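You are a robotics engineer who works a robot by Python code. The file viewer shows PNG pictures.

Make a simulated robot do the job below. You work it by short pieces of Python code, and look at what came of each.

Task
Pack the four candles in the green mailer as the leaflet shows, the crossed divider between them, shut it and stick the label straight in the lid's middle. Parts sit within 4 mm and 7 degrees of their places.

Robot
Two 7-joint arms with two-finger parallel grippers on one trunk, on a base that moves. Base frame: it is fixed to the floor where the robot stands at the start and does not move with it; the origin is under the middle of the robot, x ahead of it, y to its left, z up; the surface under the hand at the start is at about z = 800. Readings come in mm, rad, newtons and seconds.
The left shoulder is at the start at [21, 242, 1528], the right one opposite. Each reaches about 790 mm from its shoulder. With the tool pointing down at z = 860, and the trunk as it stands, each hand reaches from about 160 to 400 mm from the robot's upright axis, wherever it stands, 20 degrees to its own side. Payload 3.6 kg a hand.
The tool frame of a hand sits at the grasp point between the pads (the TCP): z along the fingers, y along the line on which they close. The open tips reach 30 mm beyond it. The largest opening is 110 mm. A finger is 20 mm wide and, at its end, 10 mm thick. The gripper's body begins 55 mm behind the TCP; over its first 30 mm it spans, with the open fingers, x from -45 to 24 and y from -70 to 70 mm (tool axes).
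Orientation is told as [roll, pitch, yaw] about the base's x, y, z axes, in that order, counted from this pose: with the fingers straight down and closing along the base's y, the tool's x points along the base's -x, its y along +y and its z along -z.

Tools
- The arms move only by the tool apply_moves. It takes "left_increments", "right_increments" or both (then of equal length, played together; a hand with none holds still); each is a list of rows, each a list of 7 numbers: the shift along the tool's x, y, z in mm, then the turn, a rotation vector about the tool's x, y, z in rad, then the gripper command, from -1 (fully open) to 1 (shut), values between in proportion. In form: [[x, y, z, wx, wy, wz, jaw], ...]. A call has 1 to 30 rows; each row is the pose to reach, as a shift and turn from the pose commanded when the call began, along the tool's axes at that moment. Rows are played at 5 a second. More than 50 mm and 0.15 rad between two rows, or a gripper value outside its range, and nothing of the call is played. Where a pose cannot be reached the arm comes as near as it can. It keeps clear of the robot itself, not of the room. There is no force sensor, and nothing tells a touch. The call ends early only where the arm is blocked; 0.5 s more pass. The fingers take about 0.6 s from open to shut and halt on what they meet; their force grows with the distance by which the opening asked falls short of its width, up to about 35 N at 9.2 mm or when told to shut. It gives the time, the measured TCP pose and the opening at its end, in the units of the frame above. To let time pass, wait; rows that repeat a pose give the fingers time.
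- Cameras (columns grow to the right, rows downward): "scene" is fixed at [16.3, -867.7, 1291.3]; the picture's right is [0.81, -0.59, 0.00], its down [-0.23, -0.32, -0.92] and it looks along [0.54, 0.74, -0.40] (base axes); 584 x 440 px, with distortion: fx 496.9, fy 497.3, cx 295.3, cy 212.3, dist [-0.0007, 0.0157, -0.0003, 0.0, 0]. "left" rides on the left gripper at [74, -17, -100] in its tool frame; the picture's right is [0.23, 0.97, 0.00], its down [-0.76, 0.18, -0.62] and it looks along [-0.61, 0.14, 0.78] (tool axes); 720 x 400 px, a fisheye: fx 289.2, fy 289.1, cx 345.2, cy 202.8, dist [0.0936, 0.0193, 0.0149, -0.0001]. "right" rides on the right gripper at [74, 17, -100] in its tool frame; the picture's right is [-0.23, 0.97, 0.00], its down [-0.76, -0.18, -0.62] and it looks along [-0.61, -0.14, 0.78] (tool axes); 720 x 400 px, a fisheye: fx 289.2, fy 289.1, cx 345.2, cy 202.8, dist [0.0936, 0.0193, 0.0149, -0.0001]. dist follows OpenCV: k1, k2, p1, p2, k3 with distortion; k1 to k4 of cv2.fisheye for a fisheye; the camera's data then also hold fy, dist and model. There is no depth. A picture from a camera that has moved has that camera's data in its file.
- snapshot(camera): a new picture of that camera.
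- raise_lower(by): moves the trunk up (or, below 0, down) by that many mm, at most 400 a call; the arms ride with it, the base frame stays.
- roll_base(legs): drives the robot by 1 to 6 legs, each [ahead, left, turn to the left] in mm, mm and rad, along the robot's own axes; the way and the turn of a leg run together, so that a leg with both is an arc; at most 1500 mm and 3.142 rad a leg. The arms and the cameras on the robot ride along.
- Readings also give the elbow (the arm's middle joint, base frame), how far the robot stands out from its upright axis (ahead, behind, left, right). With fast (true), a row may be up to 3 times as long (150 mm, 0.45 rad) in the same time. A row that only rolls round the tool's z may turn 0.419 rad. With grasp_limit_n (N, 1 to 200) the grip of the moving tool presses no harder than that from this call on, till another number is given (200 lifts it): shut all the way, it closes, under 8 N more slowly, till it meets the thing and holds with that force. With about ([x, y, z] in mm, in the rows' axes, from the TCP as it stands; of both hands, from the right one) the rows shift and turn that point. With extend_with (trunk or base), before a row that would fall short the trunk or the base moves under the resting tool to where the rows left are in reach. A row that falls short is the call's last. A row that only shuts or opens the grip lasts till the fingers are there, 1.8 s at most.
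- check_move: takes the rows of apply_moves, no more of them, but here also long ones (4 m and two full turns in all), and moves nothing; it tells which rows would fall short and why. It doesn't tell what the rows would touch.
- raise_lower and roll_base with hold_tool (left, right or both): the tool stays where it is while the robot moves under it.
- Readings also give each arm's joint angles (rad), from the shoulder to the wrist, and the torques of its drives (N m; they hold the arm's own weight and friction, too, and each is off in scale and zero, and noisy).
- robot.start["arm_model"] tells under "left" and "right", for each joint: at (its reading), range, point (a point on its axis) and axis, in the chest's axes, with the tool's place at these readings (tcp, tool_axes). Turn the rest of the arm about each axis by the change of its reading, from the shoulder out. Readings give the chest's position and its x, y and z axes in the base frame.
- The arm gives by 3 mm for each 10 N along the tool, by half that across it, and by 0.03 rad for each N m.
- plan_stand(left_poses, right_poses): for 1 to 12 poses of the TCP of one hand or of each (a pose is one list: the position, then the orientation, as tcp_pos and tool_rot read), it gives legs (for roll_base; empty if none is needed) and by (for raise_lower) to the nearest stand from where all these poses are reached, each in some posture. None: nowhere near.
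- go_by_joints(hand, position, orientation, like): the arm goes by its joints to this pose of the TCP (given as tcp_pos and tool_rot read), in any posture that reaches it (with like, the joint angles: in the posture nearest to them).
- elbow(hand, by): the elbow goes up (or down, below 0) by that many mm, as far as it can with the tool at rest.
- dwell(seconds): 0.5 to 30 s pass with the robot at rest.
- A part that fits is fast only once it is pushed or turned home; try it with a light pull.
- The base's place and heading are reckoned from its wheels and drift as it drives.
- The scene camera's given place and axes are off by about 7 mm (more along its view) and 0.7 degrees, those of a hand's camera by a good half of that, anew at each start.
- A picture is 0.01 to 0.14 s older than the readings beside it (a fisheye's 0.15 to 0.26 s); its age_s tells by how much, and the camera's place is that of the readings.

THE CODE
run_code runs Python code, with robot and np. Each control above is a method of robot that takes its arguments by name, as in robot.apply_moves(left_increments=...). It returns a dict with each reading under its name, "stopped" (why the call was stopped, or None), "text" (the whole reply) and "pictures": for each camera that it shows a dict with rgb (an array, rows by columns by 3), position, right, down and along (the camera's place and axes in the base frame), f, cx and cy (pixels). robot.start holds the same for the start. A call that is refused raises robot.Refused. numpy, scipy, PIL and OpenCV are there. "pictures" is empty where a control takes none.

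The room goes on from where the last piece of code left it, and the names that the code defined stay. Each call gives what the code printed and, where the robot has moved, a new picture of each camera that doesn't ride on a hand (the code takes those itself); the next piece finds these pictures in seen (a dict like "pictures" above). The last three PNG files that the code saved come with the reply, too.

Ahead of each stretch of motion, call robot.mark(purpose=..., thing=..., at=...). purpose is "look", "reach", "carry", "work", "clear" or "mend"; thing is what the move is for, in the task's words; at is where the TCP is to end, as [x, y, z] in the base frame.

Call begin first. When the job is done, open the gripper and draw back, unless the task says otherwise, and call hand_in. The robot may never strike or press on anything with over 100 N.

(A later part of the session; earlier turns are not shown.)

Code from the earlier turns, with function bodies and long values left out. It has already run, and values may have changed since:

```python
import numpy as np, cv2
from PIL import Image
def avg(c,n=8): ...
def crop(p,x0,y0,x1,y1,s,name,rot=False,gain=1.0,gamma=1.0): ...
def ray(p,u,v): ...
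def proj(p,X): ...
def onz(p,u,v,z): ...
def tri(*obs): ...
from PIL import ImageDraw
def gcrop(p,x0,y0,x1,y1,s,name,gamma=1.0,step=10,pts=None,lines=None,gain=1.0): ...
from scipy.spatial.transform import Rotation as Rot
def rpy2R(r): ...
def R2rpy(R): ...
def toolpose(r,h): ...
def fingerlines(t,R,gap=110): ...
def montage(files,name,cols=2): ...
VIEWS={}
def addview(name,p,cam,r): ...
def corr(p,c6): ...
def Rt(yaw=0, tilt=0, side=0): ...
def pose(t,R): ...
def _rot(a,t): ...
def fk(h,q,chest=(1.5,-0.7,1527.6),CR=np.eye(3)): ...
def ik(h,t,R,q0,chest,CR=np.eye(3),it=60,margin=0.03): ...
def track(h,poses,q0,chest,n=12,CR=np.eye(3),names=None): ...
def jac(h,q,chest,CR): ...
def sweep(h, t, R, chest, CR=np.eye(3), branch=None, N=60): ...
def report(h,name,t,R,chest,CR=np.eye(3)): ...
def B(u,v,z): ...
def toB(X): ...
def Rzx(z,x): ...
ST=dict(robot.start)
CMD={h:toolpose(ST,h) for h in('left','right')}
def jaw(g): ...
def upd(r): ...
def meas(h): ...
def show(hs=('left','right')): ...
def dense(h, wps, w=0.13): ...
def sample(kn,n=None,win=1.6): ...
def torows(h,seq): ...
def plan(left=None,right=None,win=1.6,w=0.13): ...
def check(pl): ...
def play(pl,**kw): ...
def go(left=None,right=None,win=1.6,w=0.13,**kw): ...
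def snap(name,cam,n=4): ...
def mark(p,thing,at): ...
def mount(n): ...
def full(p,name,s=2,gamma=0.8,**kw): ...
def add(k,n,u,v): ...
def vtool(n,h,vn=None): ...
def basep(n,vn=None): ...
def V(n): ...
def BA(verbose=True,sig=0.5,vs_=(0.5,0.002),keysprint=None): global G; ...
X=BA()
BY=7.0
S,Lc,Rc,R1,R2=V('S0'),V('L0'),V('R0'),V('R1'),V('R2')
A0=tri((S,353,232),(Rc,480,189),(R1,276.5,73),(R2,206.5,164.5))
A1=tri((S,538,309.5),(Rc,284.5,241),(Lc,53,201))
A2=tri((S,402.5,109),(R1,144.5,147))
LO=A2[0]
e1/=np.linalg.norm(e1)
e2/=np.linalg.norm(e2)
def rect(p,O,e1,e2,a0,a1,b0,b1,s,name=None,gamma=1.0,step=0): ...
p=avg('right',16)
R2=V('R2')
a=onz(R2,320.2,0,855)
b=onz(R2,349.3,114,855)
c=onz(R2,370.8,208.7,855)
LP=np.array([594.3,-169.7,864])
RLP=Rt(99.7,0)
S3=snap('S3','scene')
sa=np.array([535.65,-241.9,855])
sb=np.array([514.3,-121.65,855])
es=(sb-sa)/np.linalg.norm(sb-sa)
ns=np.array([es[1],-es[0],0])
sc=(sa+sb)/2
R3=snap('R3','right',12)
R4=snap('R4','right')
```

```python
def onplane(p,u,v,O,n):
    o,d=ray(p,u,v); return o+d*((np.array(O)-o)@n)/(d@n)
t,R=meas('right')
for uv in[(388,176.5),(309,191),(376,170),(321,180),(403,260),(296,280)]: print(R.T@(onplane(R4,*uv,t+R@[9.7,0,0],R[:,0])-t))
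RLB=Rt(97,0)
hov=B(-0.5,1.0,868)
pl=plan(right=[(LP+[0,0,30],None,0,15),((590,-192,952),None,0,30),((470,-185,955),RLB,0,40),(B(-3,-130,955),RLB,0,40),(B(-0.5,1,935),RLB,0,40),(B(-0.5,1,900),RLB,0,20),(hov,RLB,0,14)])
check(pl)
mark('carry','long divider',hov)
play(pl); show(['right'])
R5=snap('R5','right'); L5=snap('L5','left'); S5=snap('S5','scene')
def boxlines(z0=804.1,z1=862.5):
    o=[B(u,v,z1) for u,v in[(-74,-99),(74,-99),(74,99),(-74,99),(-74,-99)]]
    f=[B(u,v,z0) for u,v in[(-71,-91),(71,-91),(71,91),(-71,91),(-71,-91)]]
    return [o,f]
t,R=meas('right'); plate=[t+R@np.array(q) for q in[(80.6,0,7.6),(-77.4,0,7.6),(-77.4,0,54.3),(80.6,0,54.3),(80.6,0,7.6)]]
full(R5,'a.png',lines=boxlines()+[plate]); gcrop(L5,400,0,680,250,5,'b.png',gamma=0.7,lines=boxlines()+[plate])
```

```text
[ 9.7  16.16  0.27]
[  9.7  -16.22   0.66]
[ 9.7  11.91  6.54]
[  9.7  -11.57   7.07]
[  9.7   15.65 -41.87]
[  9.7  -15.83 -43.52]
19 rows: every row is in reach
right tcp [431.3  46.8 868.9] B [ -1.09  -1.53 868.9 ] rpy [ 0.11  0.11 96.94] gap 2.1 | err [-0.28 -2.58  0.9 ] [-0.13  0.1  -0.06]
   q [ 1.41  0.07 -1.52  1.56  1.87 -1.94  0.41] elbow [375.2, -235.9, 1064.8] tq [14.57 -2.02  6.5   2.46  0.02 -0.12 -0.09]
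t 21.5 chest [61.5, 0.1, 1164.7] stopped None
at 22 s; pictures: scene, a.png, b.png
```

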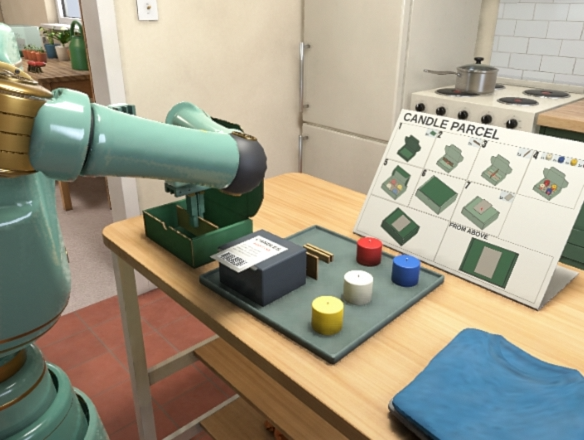

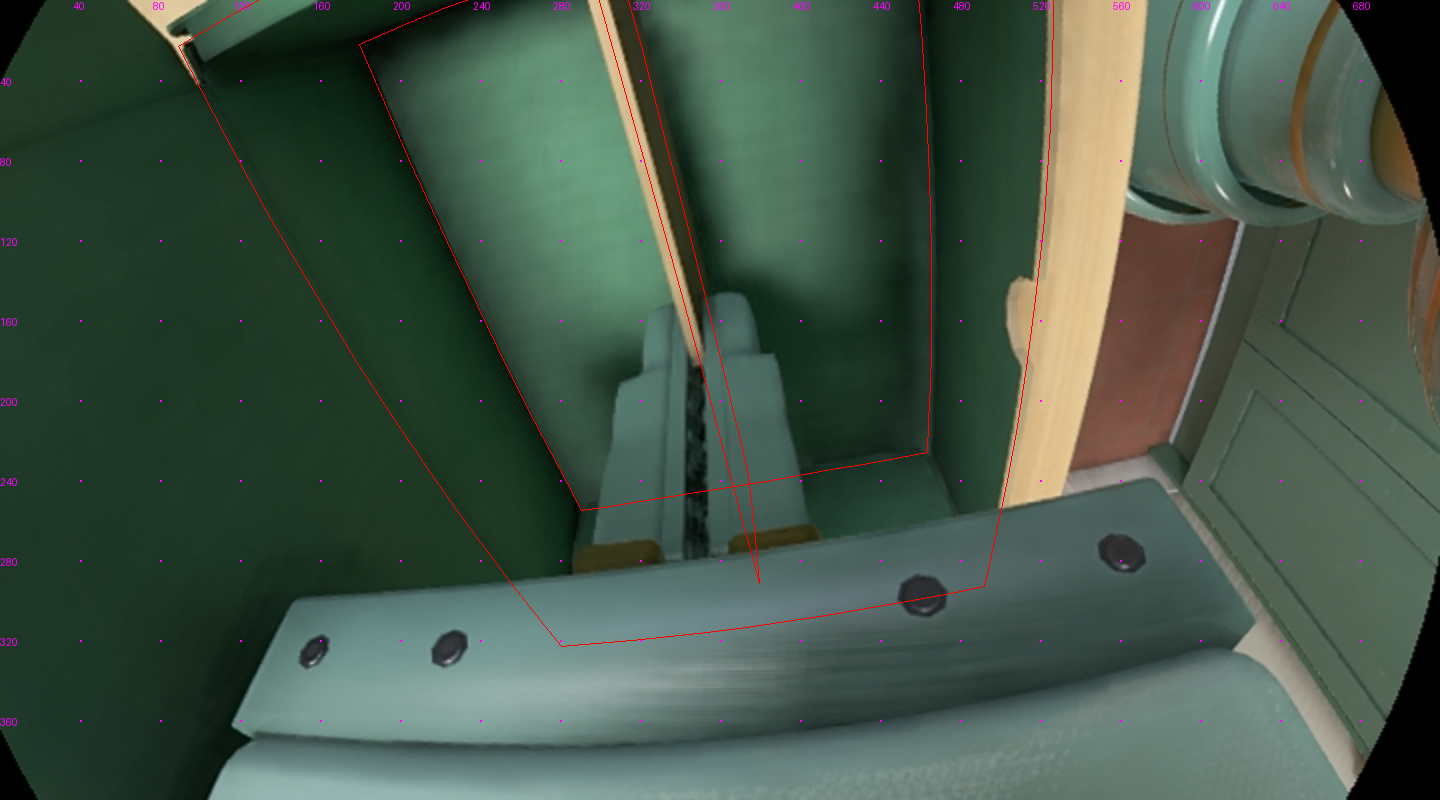

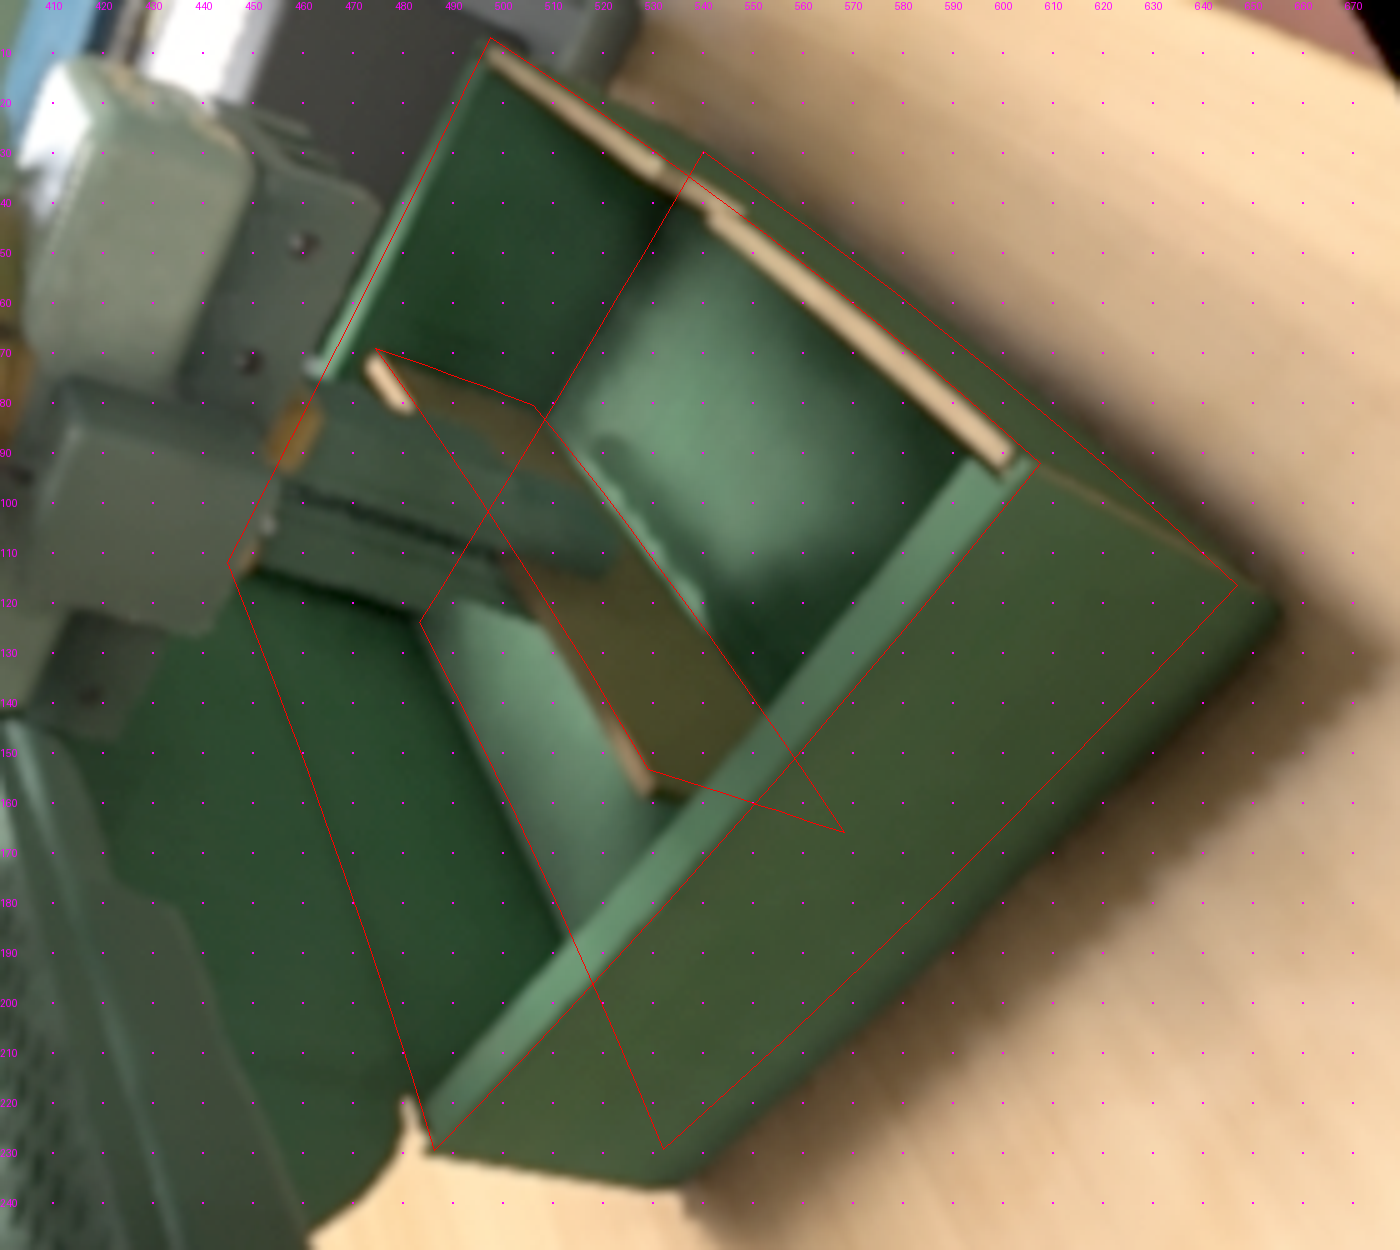

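```python
def eu(): return B(1,0,0)-B(0,0,0)
def ev(): return B(0,1,0)-B(0,0,0)
def top(p,z,name,v0=-110,v1=110,u0=-90,u1=90,s=5,gamma=0.6,step=10):
    # picture right = -v, down = -u (as the robot sees it); labels give -v, -u
    return rect(p,B(0,0,z),-ev(),-eu(),-v1,-v0,-u1,-u0,s,name,gamma,step)
top(R5,862.5,'a.png',s=6); top(R5,804.1,'b.png',s=6)
t,R=meas('right')
for uv in[(474.5,71),(529,158)]: print(toB(onz(L5,*uv,t[2]-7.6)))
```

```text
[  0.51 -80.36 861.3 ]
[  1.15  79.07 861.3 ]
at 22 s; pictures: a.png, b.png
```

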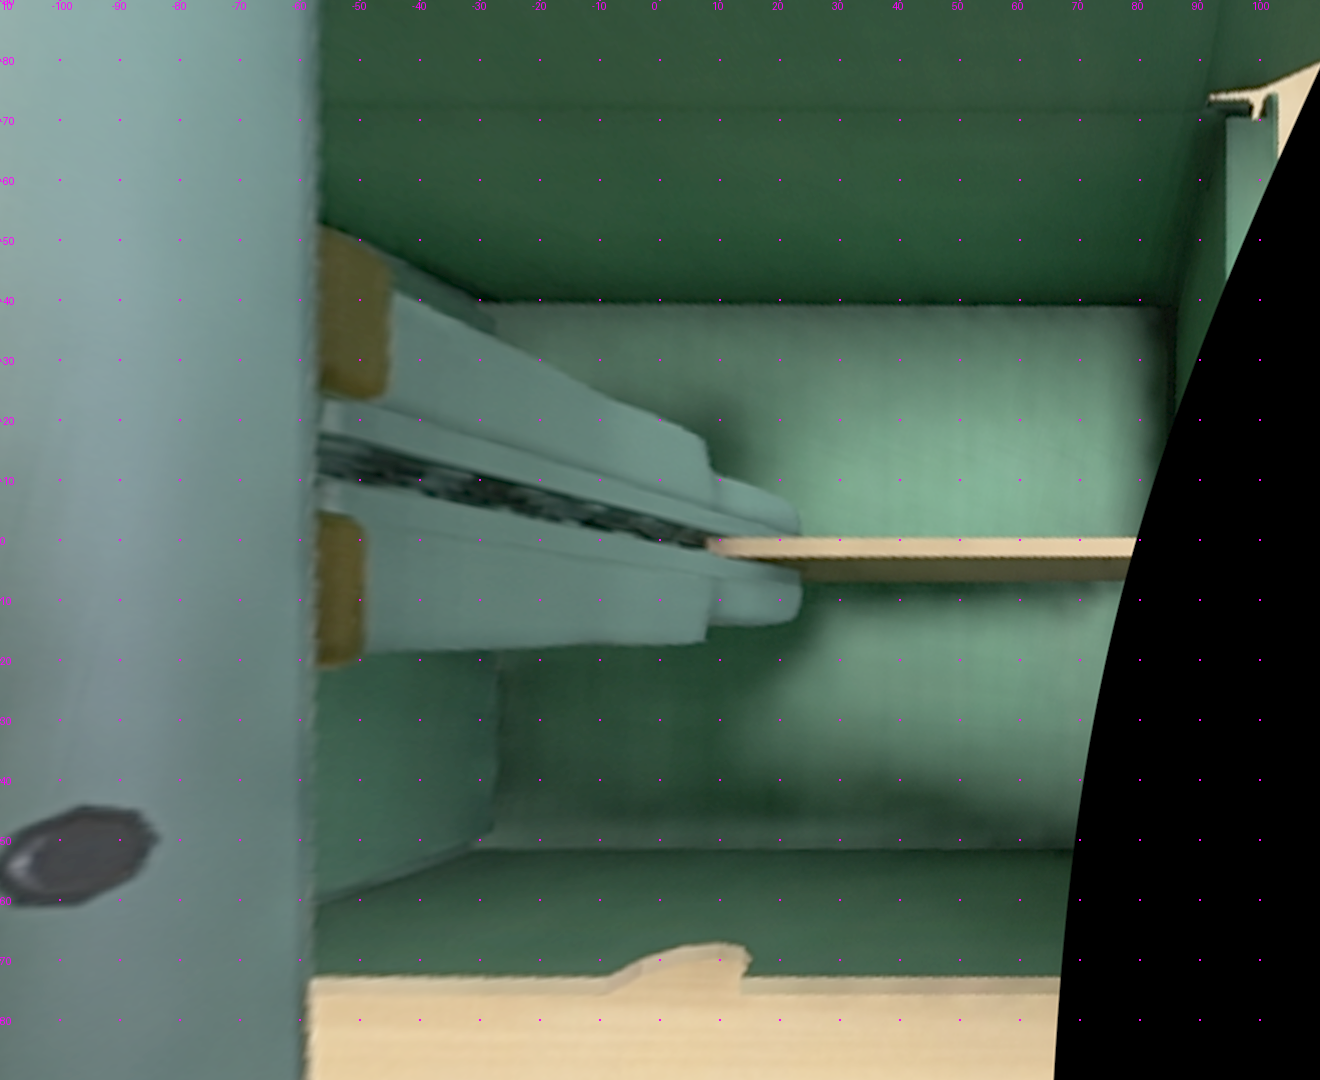

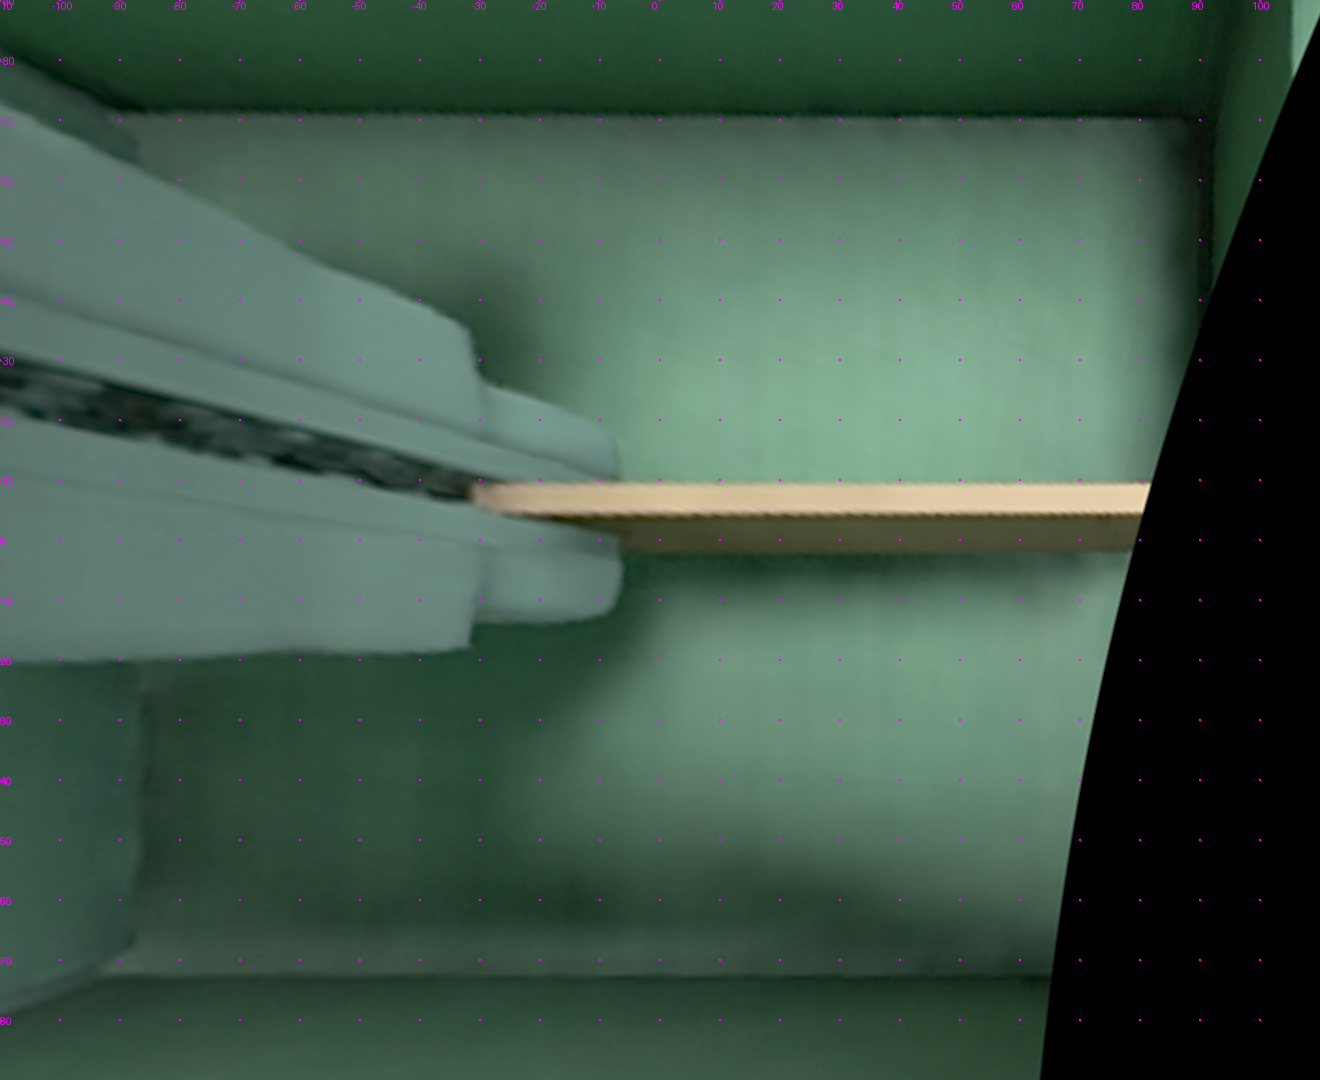

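```python
print(mount('R5')[0],mount('R3')[0],mount('R4')[0],mount('L5')[0])
pt=B(-0.5,0.8,859.0)
mark('carry','long divider',pt)
go(right=[(pt,RLB,0,4)],win=1)
R6=snap('R6','right'); L6=snap('L6','left'); print(mount('R6')[0])
gcrop(L6,450,50,600,190,8,'b.png',gamma=0.6); top(R6,851,'a.png',s=6)
```

```text
[  71.37   19.65 -100.62] [  72.77   18.85 -101.09] [  73.74   20.04 -101.27] [ 74.47 -16.62 -99.75]
right tcp [431.4  48.1 859.1] B [ -0.84  -0.25 859.1 ] rpy [ 0.11  0.17 96.94] gap 2.1 | err [-0.21 -1.08  0.1 ] [-0.18  0.09 -0.06]
   q [ 1.39  0.07 -1.52  1.54  1.85 -1.93  0.4 ] elbow [373.6, -236.4, 1053.8] tq [14.33 -3.01  6.83  2.92 -0.14 -0.12  0.  ]
t 22.6 chest [61.5, 0.2, 1164.7] stopped None
[  73.22   18.55 -100.04]
at 23 s; pictures: scene, b.png, a.png
```

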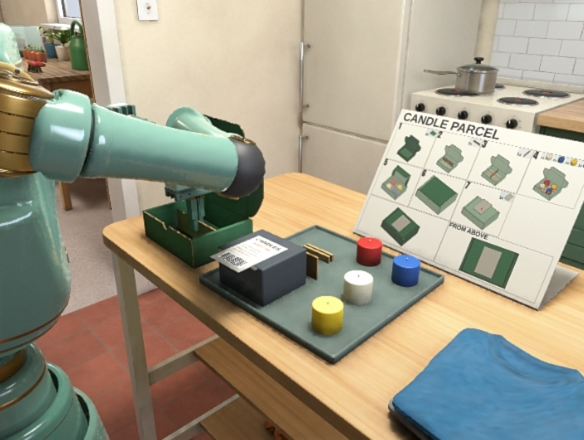

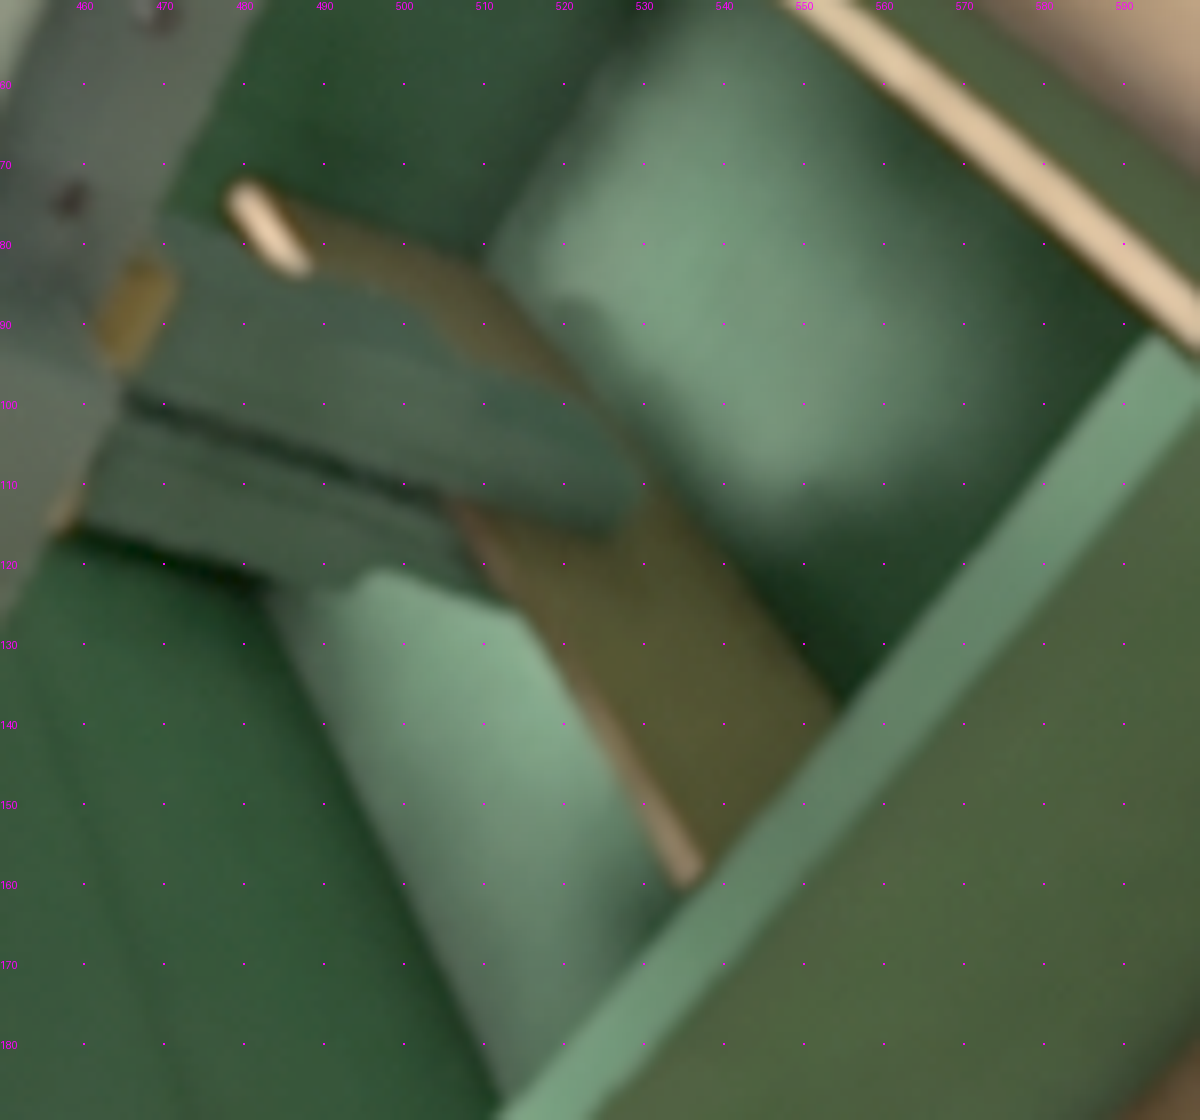

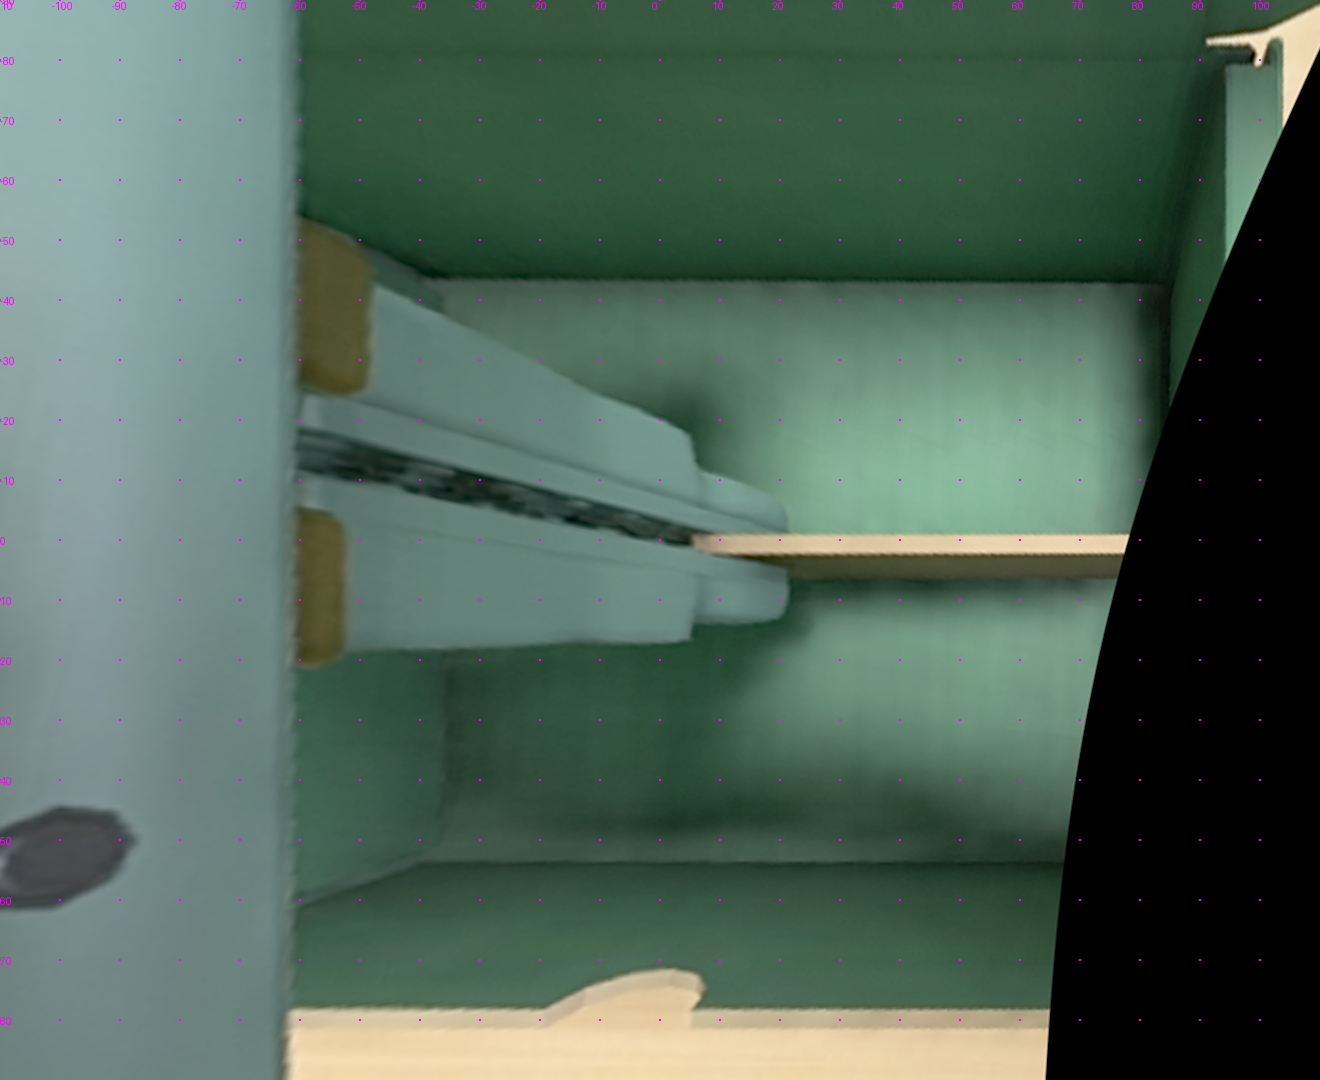

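```python
def chest(): return np.array(ST['chest position']),Rot.from_matrix(np.array(ST['chest axes']).T).as_matrix()
def Q(h): return np.array(ST[h+'_joint angles'])
print(fk('right',Q('right'),*chest())[0],fk('left',Q('left'),*chest())[0])
for k,u,v in[('short R top',515.8,7.7),('short L top',496,249)]: add(k,'R3',u,v)
add('label far L','R3',619.3,243); add('label far R','R3',684.3,86); add('red','R3',152,32.3); add('red','R2',226.5,17.7)
X=BA(vs_=(0.9,0.002),keysprint=['short R top','short L top','red','label far L','label far R'])
sa,sb=X['short R top'],X['short L top']; sc=(sa+sb)/2; es=sb-sa; es[2]=0; es/=np.linalg.norm(es); print(sc,np.degrees(np.arctan2(es[1],es[0])))
HS=46.6
def frame(c,a,h):
    a=np.array(a,float);h=np.array(h,float); return np.array(c,float),np.array([a,np.cross(h,a),h]).T   # origin: slot mouth centre
def gripR(F,tau=15,a=-12,d=19):
    c,M=F; s,k=np.sin(np.radians(tau)),np.cos(np.radians(tau)); R=Rzx(M@[s,0,-k],-M[:,0]); return c+M@[a,0,-d]-30*R[:,2],R
def gripL(F,tau=15,a=27,d=20):
    c,M=F; s,k=np.sin(np.radians(tau)),np.cos(np.radians(tau)); R=Rzx(M@[s,0,k],-M[:,0]); return c+M@[a,0,-HS+d]-30*R[:,2],R
Fs=frame(sc,es,(0,0,1)); Fh=frame((425,-105,1000),eu(),-ev()); Fb=frame(B(0,0,804.1),eu(),(0,0,-1))
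pR=gripR(Fs); hR=gripR(Fh); hL=gripL(Fh); bL=gripL(Fb)
ch,CR=chest()
track('right',[(pR[0]+[0,0,90],pR[1]),pR,(pR[0]+[0,0,80],pR[1]),hR],Q('right'),ch,CR=CR,n=20)
track('left',[hL,(bL[0]+[0,0,80],bL[1]),bL],Q('left'),ch,CR=CR,n=20)
print(robot.check_move(right_increments=torows('right',[(B(0,0,950),RLB,0),(pR[0]+[0,0,90],pR[1],0),(*pR,0),(pR[0]+[0,0,80],pR[1],0),(*hR,0),(*hR,0)]),left_increments=torows('left',[(*CMD['left'],30)]*5+[(*hL,30)]))['text'])
```

```text
[432.58  48.74 857.96] [ 396.74  209.29 1008.35]
cost 35.40916358506372 g [  1.09  29.31   9.74  24.08 -65.44  25.07  45.8 ]
scene [ 2.02 -0.59  0.78] [ 0.13  0.36 -0.52]
left [-1.25  4.13  3.71] [-0.23 -0.42  0.2 ]
right [-2.76 -2.86  4.41] [ 0.01 -0.1  -0.04]
L0 [-0.45 -0.1  -0.25] [ 0.1   0.05 -0.11]
L2 [ 0.84  0.05 -0.31] [ 0.   -0.04  0.03]
R0 [ 0.02 -0.24 -0.15] [-0.06  0.02 -0.03]
R1 [-0.82  0.41  0.16] [0.07 0.13 0.04]
R2 [ 0.13  0.17 -0.42] [ 0.   -0.   -0.03]
R3 [ 0.19 -0.    1.69] [-0.03 -0.    0.03]
short R top [ 535.41 -242.03  854.85] B [  67.04 -300.89  854.85] [('S0', 0.2, 0.1), ('L0', -0.0, -0.1), ('R0', -0.0, 0.4), ('R2', 0.2, 0.5), ('R3', -0.1, -0.1)]
short L top [ 514.27 -121.67  854.27] B [  60.72 -178.85  854.27] [('L0', -0.2, 0.2), ('R0', 0.3, -0.2), ('R2', -0.3, -0.4), ('R1', 0.3, 1.0), ('R3', 0.1, 0.0)]
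red [ 666.9  -243.08  847.92] B [ 197.42 -317.96  847.92] [('R0', 0.1, -0.1), ('S0', -0.1, 0.3), ('R1', 0.4, -0.1), ('R3', -0.1, 0.1), ('R2', -0.1, -0.1)]
label far L [ 465.66 -150.54  883.46] B [   8.96 -201.58  883.46] [('S0', 0.1, 0.2), ('L0', -0.4, 0.0), ('R0', -0.1, -0.1), ('R2', -0.1, 0.5), ('R1', 0.1, 0.0), ('R3', -0.0, -0.1)]
label far R [ 479.36 -226.24  882.8 ] B [  13.33 -278.39  882.8 ] [('S0', 0.2, 0.2), ('L0', 0.2, -0.1), ('R0', 0.1, -0.1), ('R2', -0.0, -0.4), ('R1', -0.3, 0.1), ('R3', 0.1, 0.2)]
[ 524.84 -181.85  854.56] 99.96349956409097
0 [ 528.26 -201.32  954.54] q [ 1.4   0.75 -1.16  1.62  2.18 -1.95 -0.29] err 0.0 elbow [ 318. -434. 1092.]
1 [ 528.26 -201.32  864.54] q [ 1.21  0.71 -1.14  1.55  1.95 -1.79 -0.45] err 0.0 elbow [ 306. -425. 1044.]
2 [ 528.26 -201.32  944.54] q [ 1.38  0.74 -1.16  1.62  2.15 -1.93 -0.3 ] err 0.0 elbow [ 317. -433. 1086.]
3 [ 406.6  -117.31 1000.  ] q [ 0.64  1.08 -0.85  2.11  2.83 -0.66  0.11] err 0.0 elbow [ 174. -507. 1024.]
0 [ 437.32  -47.49 1000.  ] q [ 0.37  0.2  -0.55  2.11  1.3  -0.86  1.19] err 0.0 elbow [166. 288. 864.]
1 [451.29  50.79 939.68] q [ 1.32  0.34 -1.25  1.98  1.9  -2.4   2.47] err 0.0 elbow [ 361.  321. 1046.]
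2 [451.29  50.79 859.68] q [ 1.07  0.33 -1.22  1.91  1.56 -2.29  2.27] err 0.1 elbow [326. 317. 982.]
every row is in reach
at 23 s; pictures: scene
```

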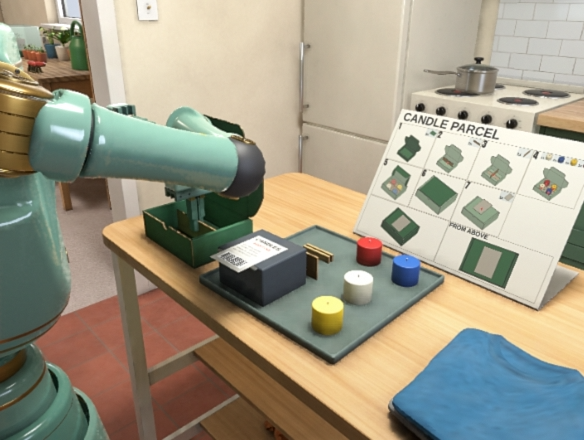

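```python
def snap(name,cam,n=4,wc=0.65):
    p=avg(cam,n); addview(name,p,cam,ST)
    for h in('left','right'):
        t,R,g=VIEWS[name]['tools'][h]; ct,cR=CMD[h]
        if np.linalg.norm(t-ct)<3.5:
            VIEWS[name]['tools'][h]=(t+(ct-t)*wc,Rot.from_rotvec(Rot.from_matrix(cR@R.T).as_rotvec()*0.4).as_matrix()@R,g)
    return V(name)
Fs=frame(sc+[0,0,0.3],es,(0,0,1)); pR=gripR(Fs)
mark('clear','long divider',B(-0.5,0.8,925))
go(right=[(pt-[0,0,0.7],RLB,0,1),(None,None,14,10,2),(None,None,14,10,1.5),(B(-0.5,0.8,890),RLB,14,15),(B(-0.5,0.8,925),RLB,14,25)],win=1)
R7=snap('R7','right'); L7=snap('L7','left')
gcrop(L7,450,0,660,200,6,'b.png',gamma=0.6); top(R7,850.8,'a.png',s=6)
```

```text
right tcp [430.5  48.3 925.5] B [ -1.71   0.06 925.5 ] rpy [ 0.11  0.   96.89] gap 13.8 | err [-1.11 -0.88  0.5 ] [-0.01  0.11 -0.11]
   q [ 1.52  0.08 -1.49  1.61  2.03 -2.02  0.49] elbow [385.5, -235.1, 1100.7] tq [15.12 -2.06  6.52  1.66  0.04 -0.22  0.01]
t 25.0 chest [61.3, -0.0, 1165.1] stopped None
at 25 s; pictures: scene, b.png, a.png
```

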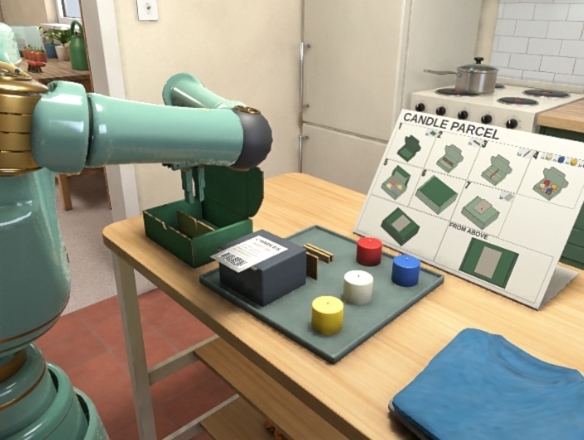

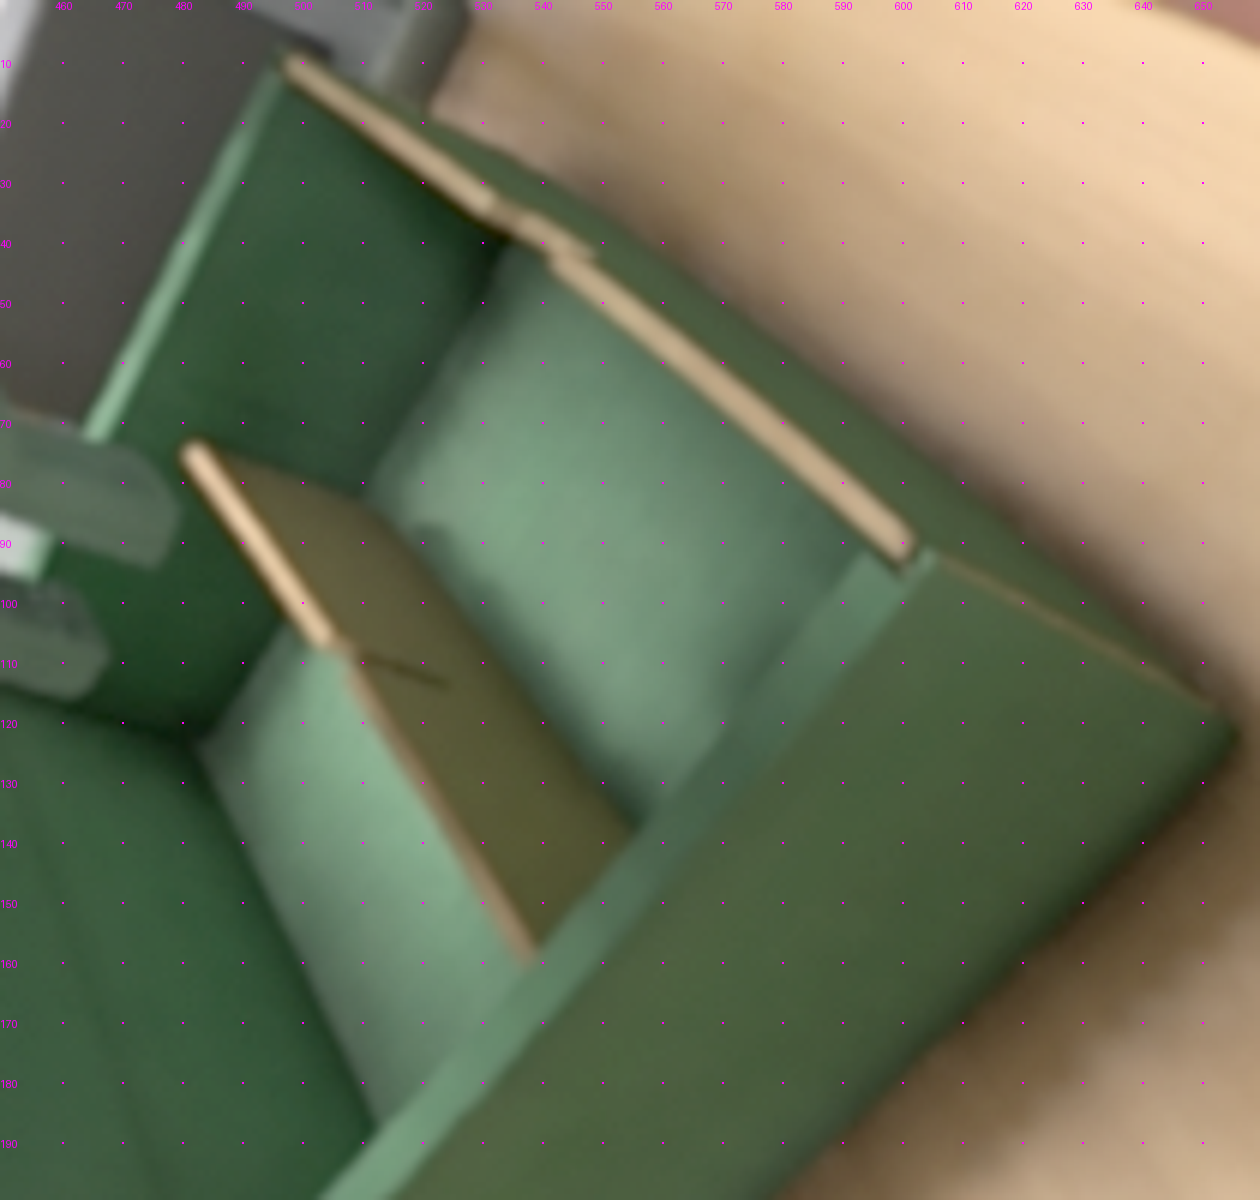

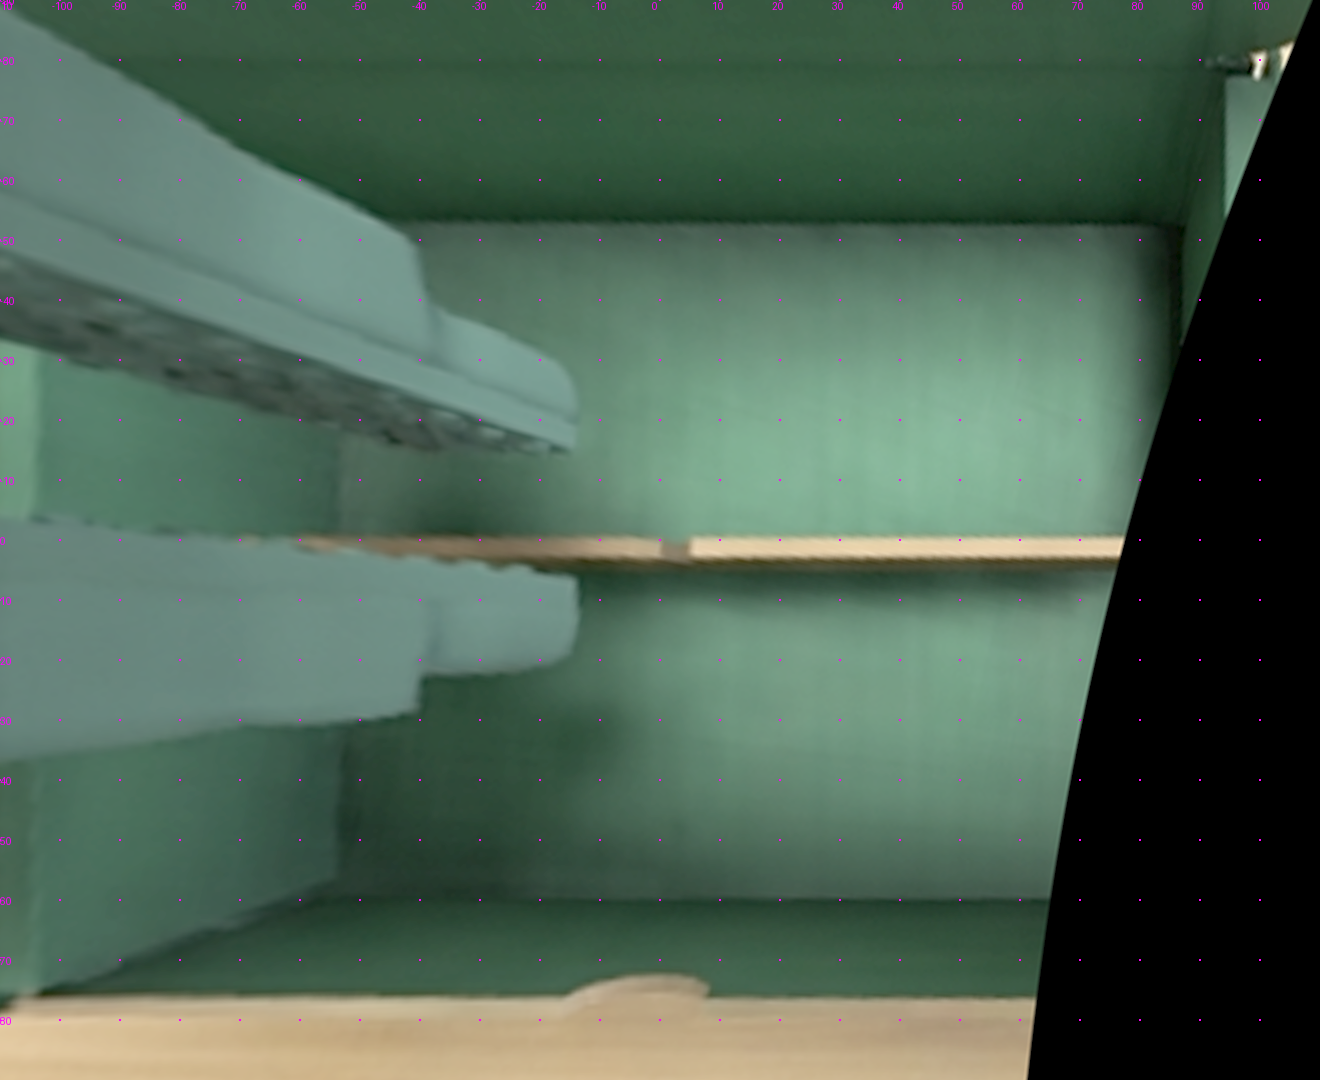

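```python
mark('reach','short divider',pR[0])
go(right=[((435,-140,945),Rt(99,8),11,45),((505,-200,945),pR[1],11,45),(pR[0]+[0,0,62],pR[1],11,30),(pR[0]+[0,0,30],pR[1],11,15)])
R8=snap('R8','right')
full(R8,'a.png',lines=[[sa,sb]])
top_=rect(R8,sc,-es,-np.array([es[1],-es[0],0]),-80,80,-30,50,8,'b.png',0.6,5)
```

```text
right tcp [ 528.9 -201.8  896.2] B [  65.48 -260.17  896.2 ] rpy [ -0.06 -15.01 100.15] gap 11.9 | err [ 0.64 -0.48  1.36] [ 0.02 -0.05  0.17]
   q [ 1.24  0.72 -1.11  1.57  2.02 -1.87 -0.39] elbow [308.8, -429.2, 1058.4] tq [14.97  1.5   6.53  2.75  0.14  0.09 -0.07]
t 27.9 chest [60.0, -0.6, 1168.1] stopped None
at 28 s; pictures: scene, a.png, b.png
```

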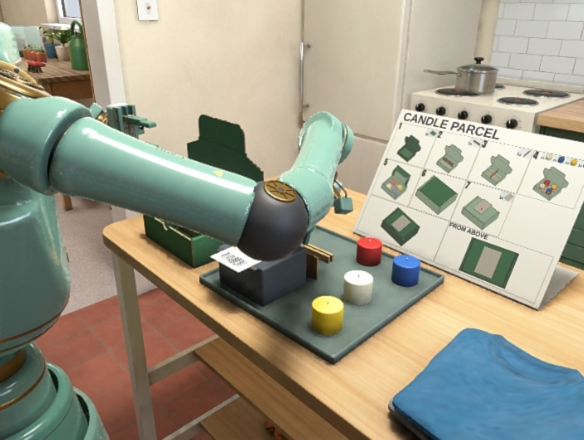

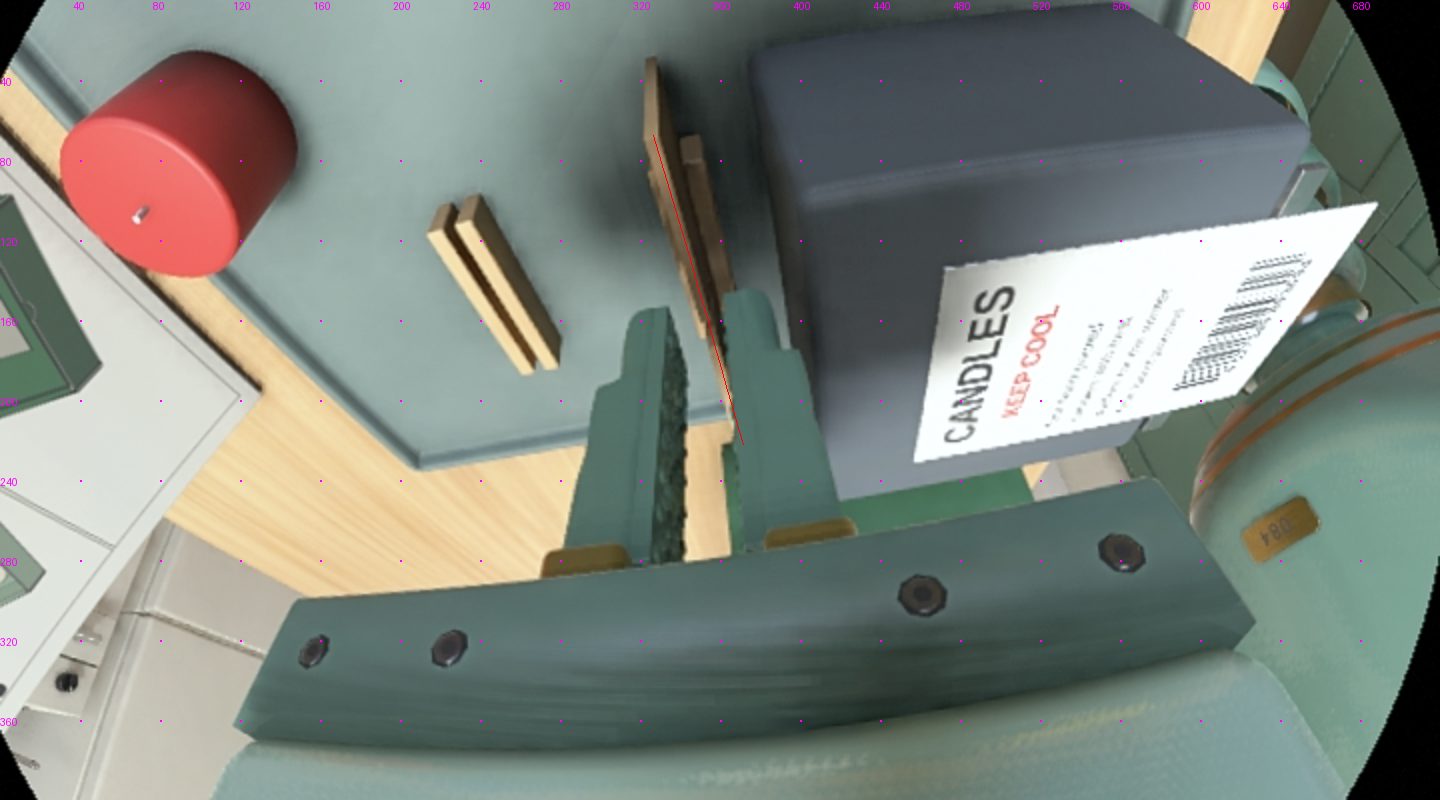

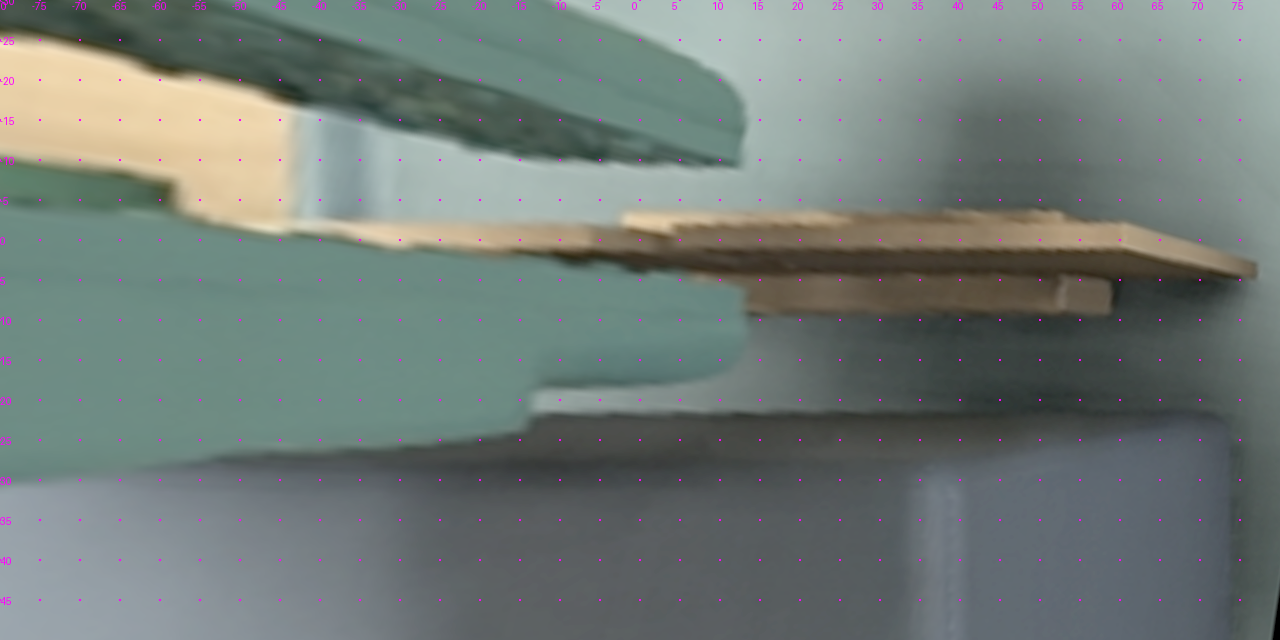

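```python
ns=np.array([es[1],-es[0],0]); Fs=frame(sc+[0,0,0.3]+0.6*ns,es,(0,0,1)); pR=gripR(Fs)
mark('reach','short divider',pR[0])
go(right=[(pR[0],pR[1],11,10),(None,None,11,10,1),(None,None,0,10,1),(None,None,0,10,1.5)],win=1)
R9=snap('R9','right'); gcrop(R9,260,0,460,290,4,'a.png',lines=[[sa,sb]])
def boxpts(x0,x1,y0,y1,z0,z1,d=8):
    g=[np.linspace(a,b,max(2,int(np.ceil((b-a)/d))+1)) for a,b in((x0,x1),(y0,y1),(z0,z1))]
    Pn=np.stack(np.meshgrid(*g,indexing='ij'),-1); m=np.ones(Pn.shape[:3],bool); m[1:-1,1:-1,1:-1]=False
    return Pn[m]
def handparts(h,gap):
    g=gap/2; s=1 if h=='right' else -1
    f=[boxpts(-10,10,g,g+10,0,30,5),boxpts(-10,10,g,g+15,-55,0,5)]; f=np.concatenate(f); f2=f*[1,-1,1]
    return dict(f1=f,f2=f2,body=np.concatenate([boxpts(-24,24,-max(57,g+16),max(57,g+16),-105,-55),boxpts(-46,-24,-25,25,-105,-55)]),cam=boxpts(54,98,s*17-20,s*17+20,-128,-84),wrist=boxpts(-42,42,-42,42,-235,-105,14))
def obox(c,yaw,half,R=None): return (np.array(c,float),Rot.from_euler('z',yaw,degrees=True).as_matrix() if R is None else R,np.array(half,float))
def sdist(Pn,ob):
    c,R,hf=ob; d=np.abs((Pn-c)@R)-hf
    return (np.linalg.norm(np.maximum(d,0),axis=1)+np.minimum(d.max(1),0)).min()
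OB={'table':obox((640,-250,780),7,(330,530,21)),'disp':obox((446,-193,844),10,(56,62,40)),'label':obox((375,-205,883),10,(20,40,2)),
'lid':obox(B(73,0,962),BY,(1.7,88,100)),'ears':obox(B(73,0,935),BY,(1.7,140,66)),'front':obox(B(-72.7,0,832),BY,(1.7,99,31)),'back':obox(B(72.7,0,832),BY,(1.7,99,31)),
'wallL':obox(B(0,95,832),BY,(74,4.3,31)),'wallR':obox(B(0,-95,832),BY,(74,4.3,31)),'long':obox(B(-0.7,0.5,827.5),BY,(1.6,79,23.4))}
for k in('red','blue','white','yellow'): OB[k]=obox((*X[k][:2],828),0,(24,24,22))
def clear(h,seq,held=None,skip=(),lim=15):
    out={}
    for i,(t,R,g) in enumerate(seq):
        parts=handparts(h,g)
        if held is not None: parts['held']=held
        for pn,Pn in parts.items():
            W=Pn@R.T+t
            for on,ob in OB.items():
                if on in skip: continue
                d=sdist(W,ob)
                if d<lim and d<out.get((pn,on),(99,))[0]: out[(pn,on)]=(round(float(d),1),i)
    print(h,len(seq),'rows; near:',out)
def heldplate(F,g): 
    c,M=F; return ((boxpts(-61,61,-1.6,1.6,-HS,0,6)@M.T+c)-g[0])@g[1]
hR=gripR(Fh); hL=gripL(Fh); preL=(hL[0]+ev()*45,hL[1])
pl=plan(right=[(pR[0]+[0,0,25],None,0,12),(pR[0]+[0,-5,100],None,0,30),(hR[0],hR[1],0,35)],left=[(None,None,None,10,6),(preL[0],preL[1],22,25,14)])
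clear('right',pl['right'],heldplate(Fs,pR)); clear('left',pl['left']); check(pl)
```

```text
right tcp [ 529.2 -202.2  864.7] B [  65.73 -260.6   864.7 ] rpy [  0.11 -15.13  99.87] gap 1.5 | err [ 0.35 -0.99 -0.14] [ 0.11  0.13 -0.07]
   q [ 1.18  0.69 -1.1   1.53  1.95 -1.81 -0.45] elbow [304.7, -421.9, 1043.6] tq [15.74  1.93  7.21  2.61 -0.26  0.14 -0.15]
t 30.1 chest [59.7, -0.6, 1168.1] stopped None
right 23 rows; near: {('f1', 'disp'): (9.2, 1), ('held', 'table'): (11.0, 0)}
left 23 rows; near: {}
23 rows: every row is in reach
at 30 s; pictures: scene, a.png
```

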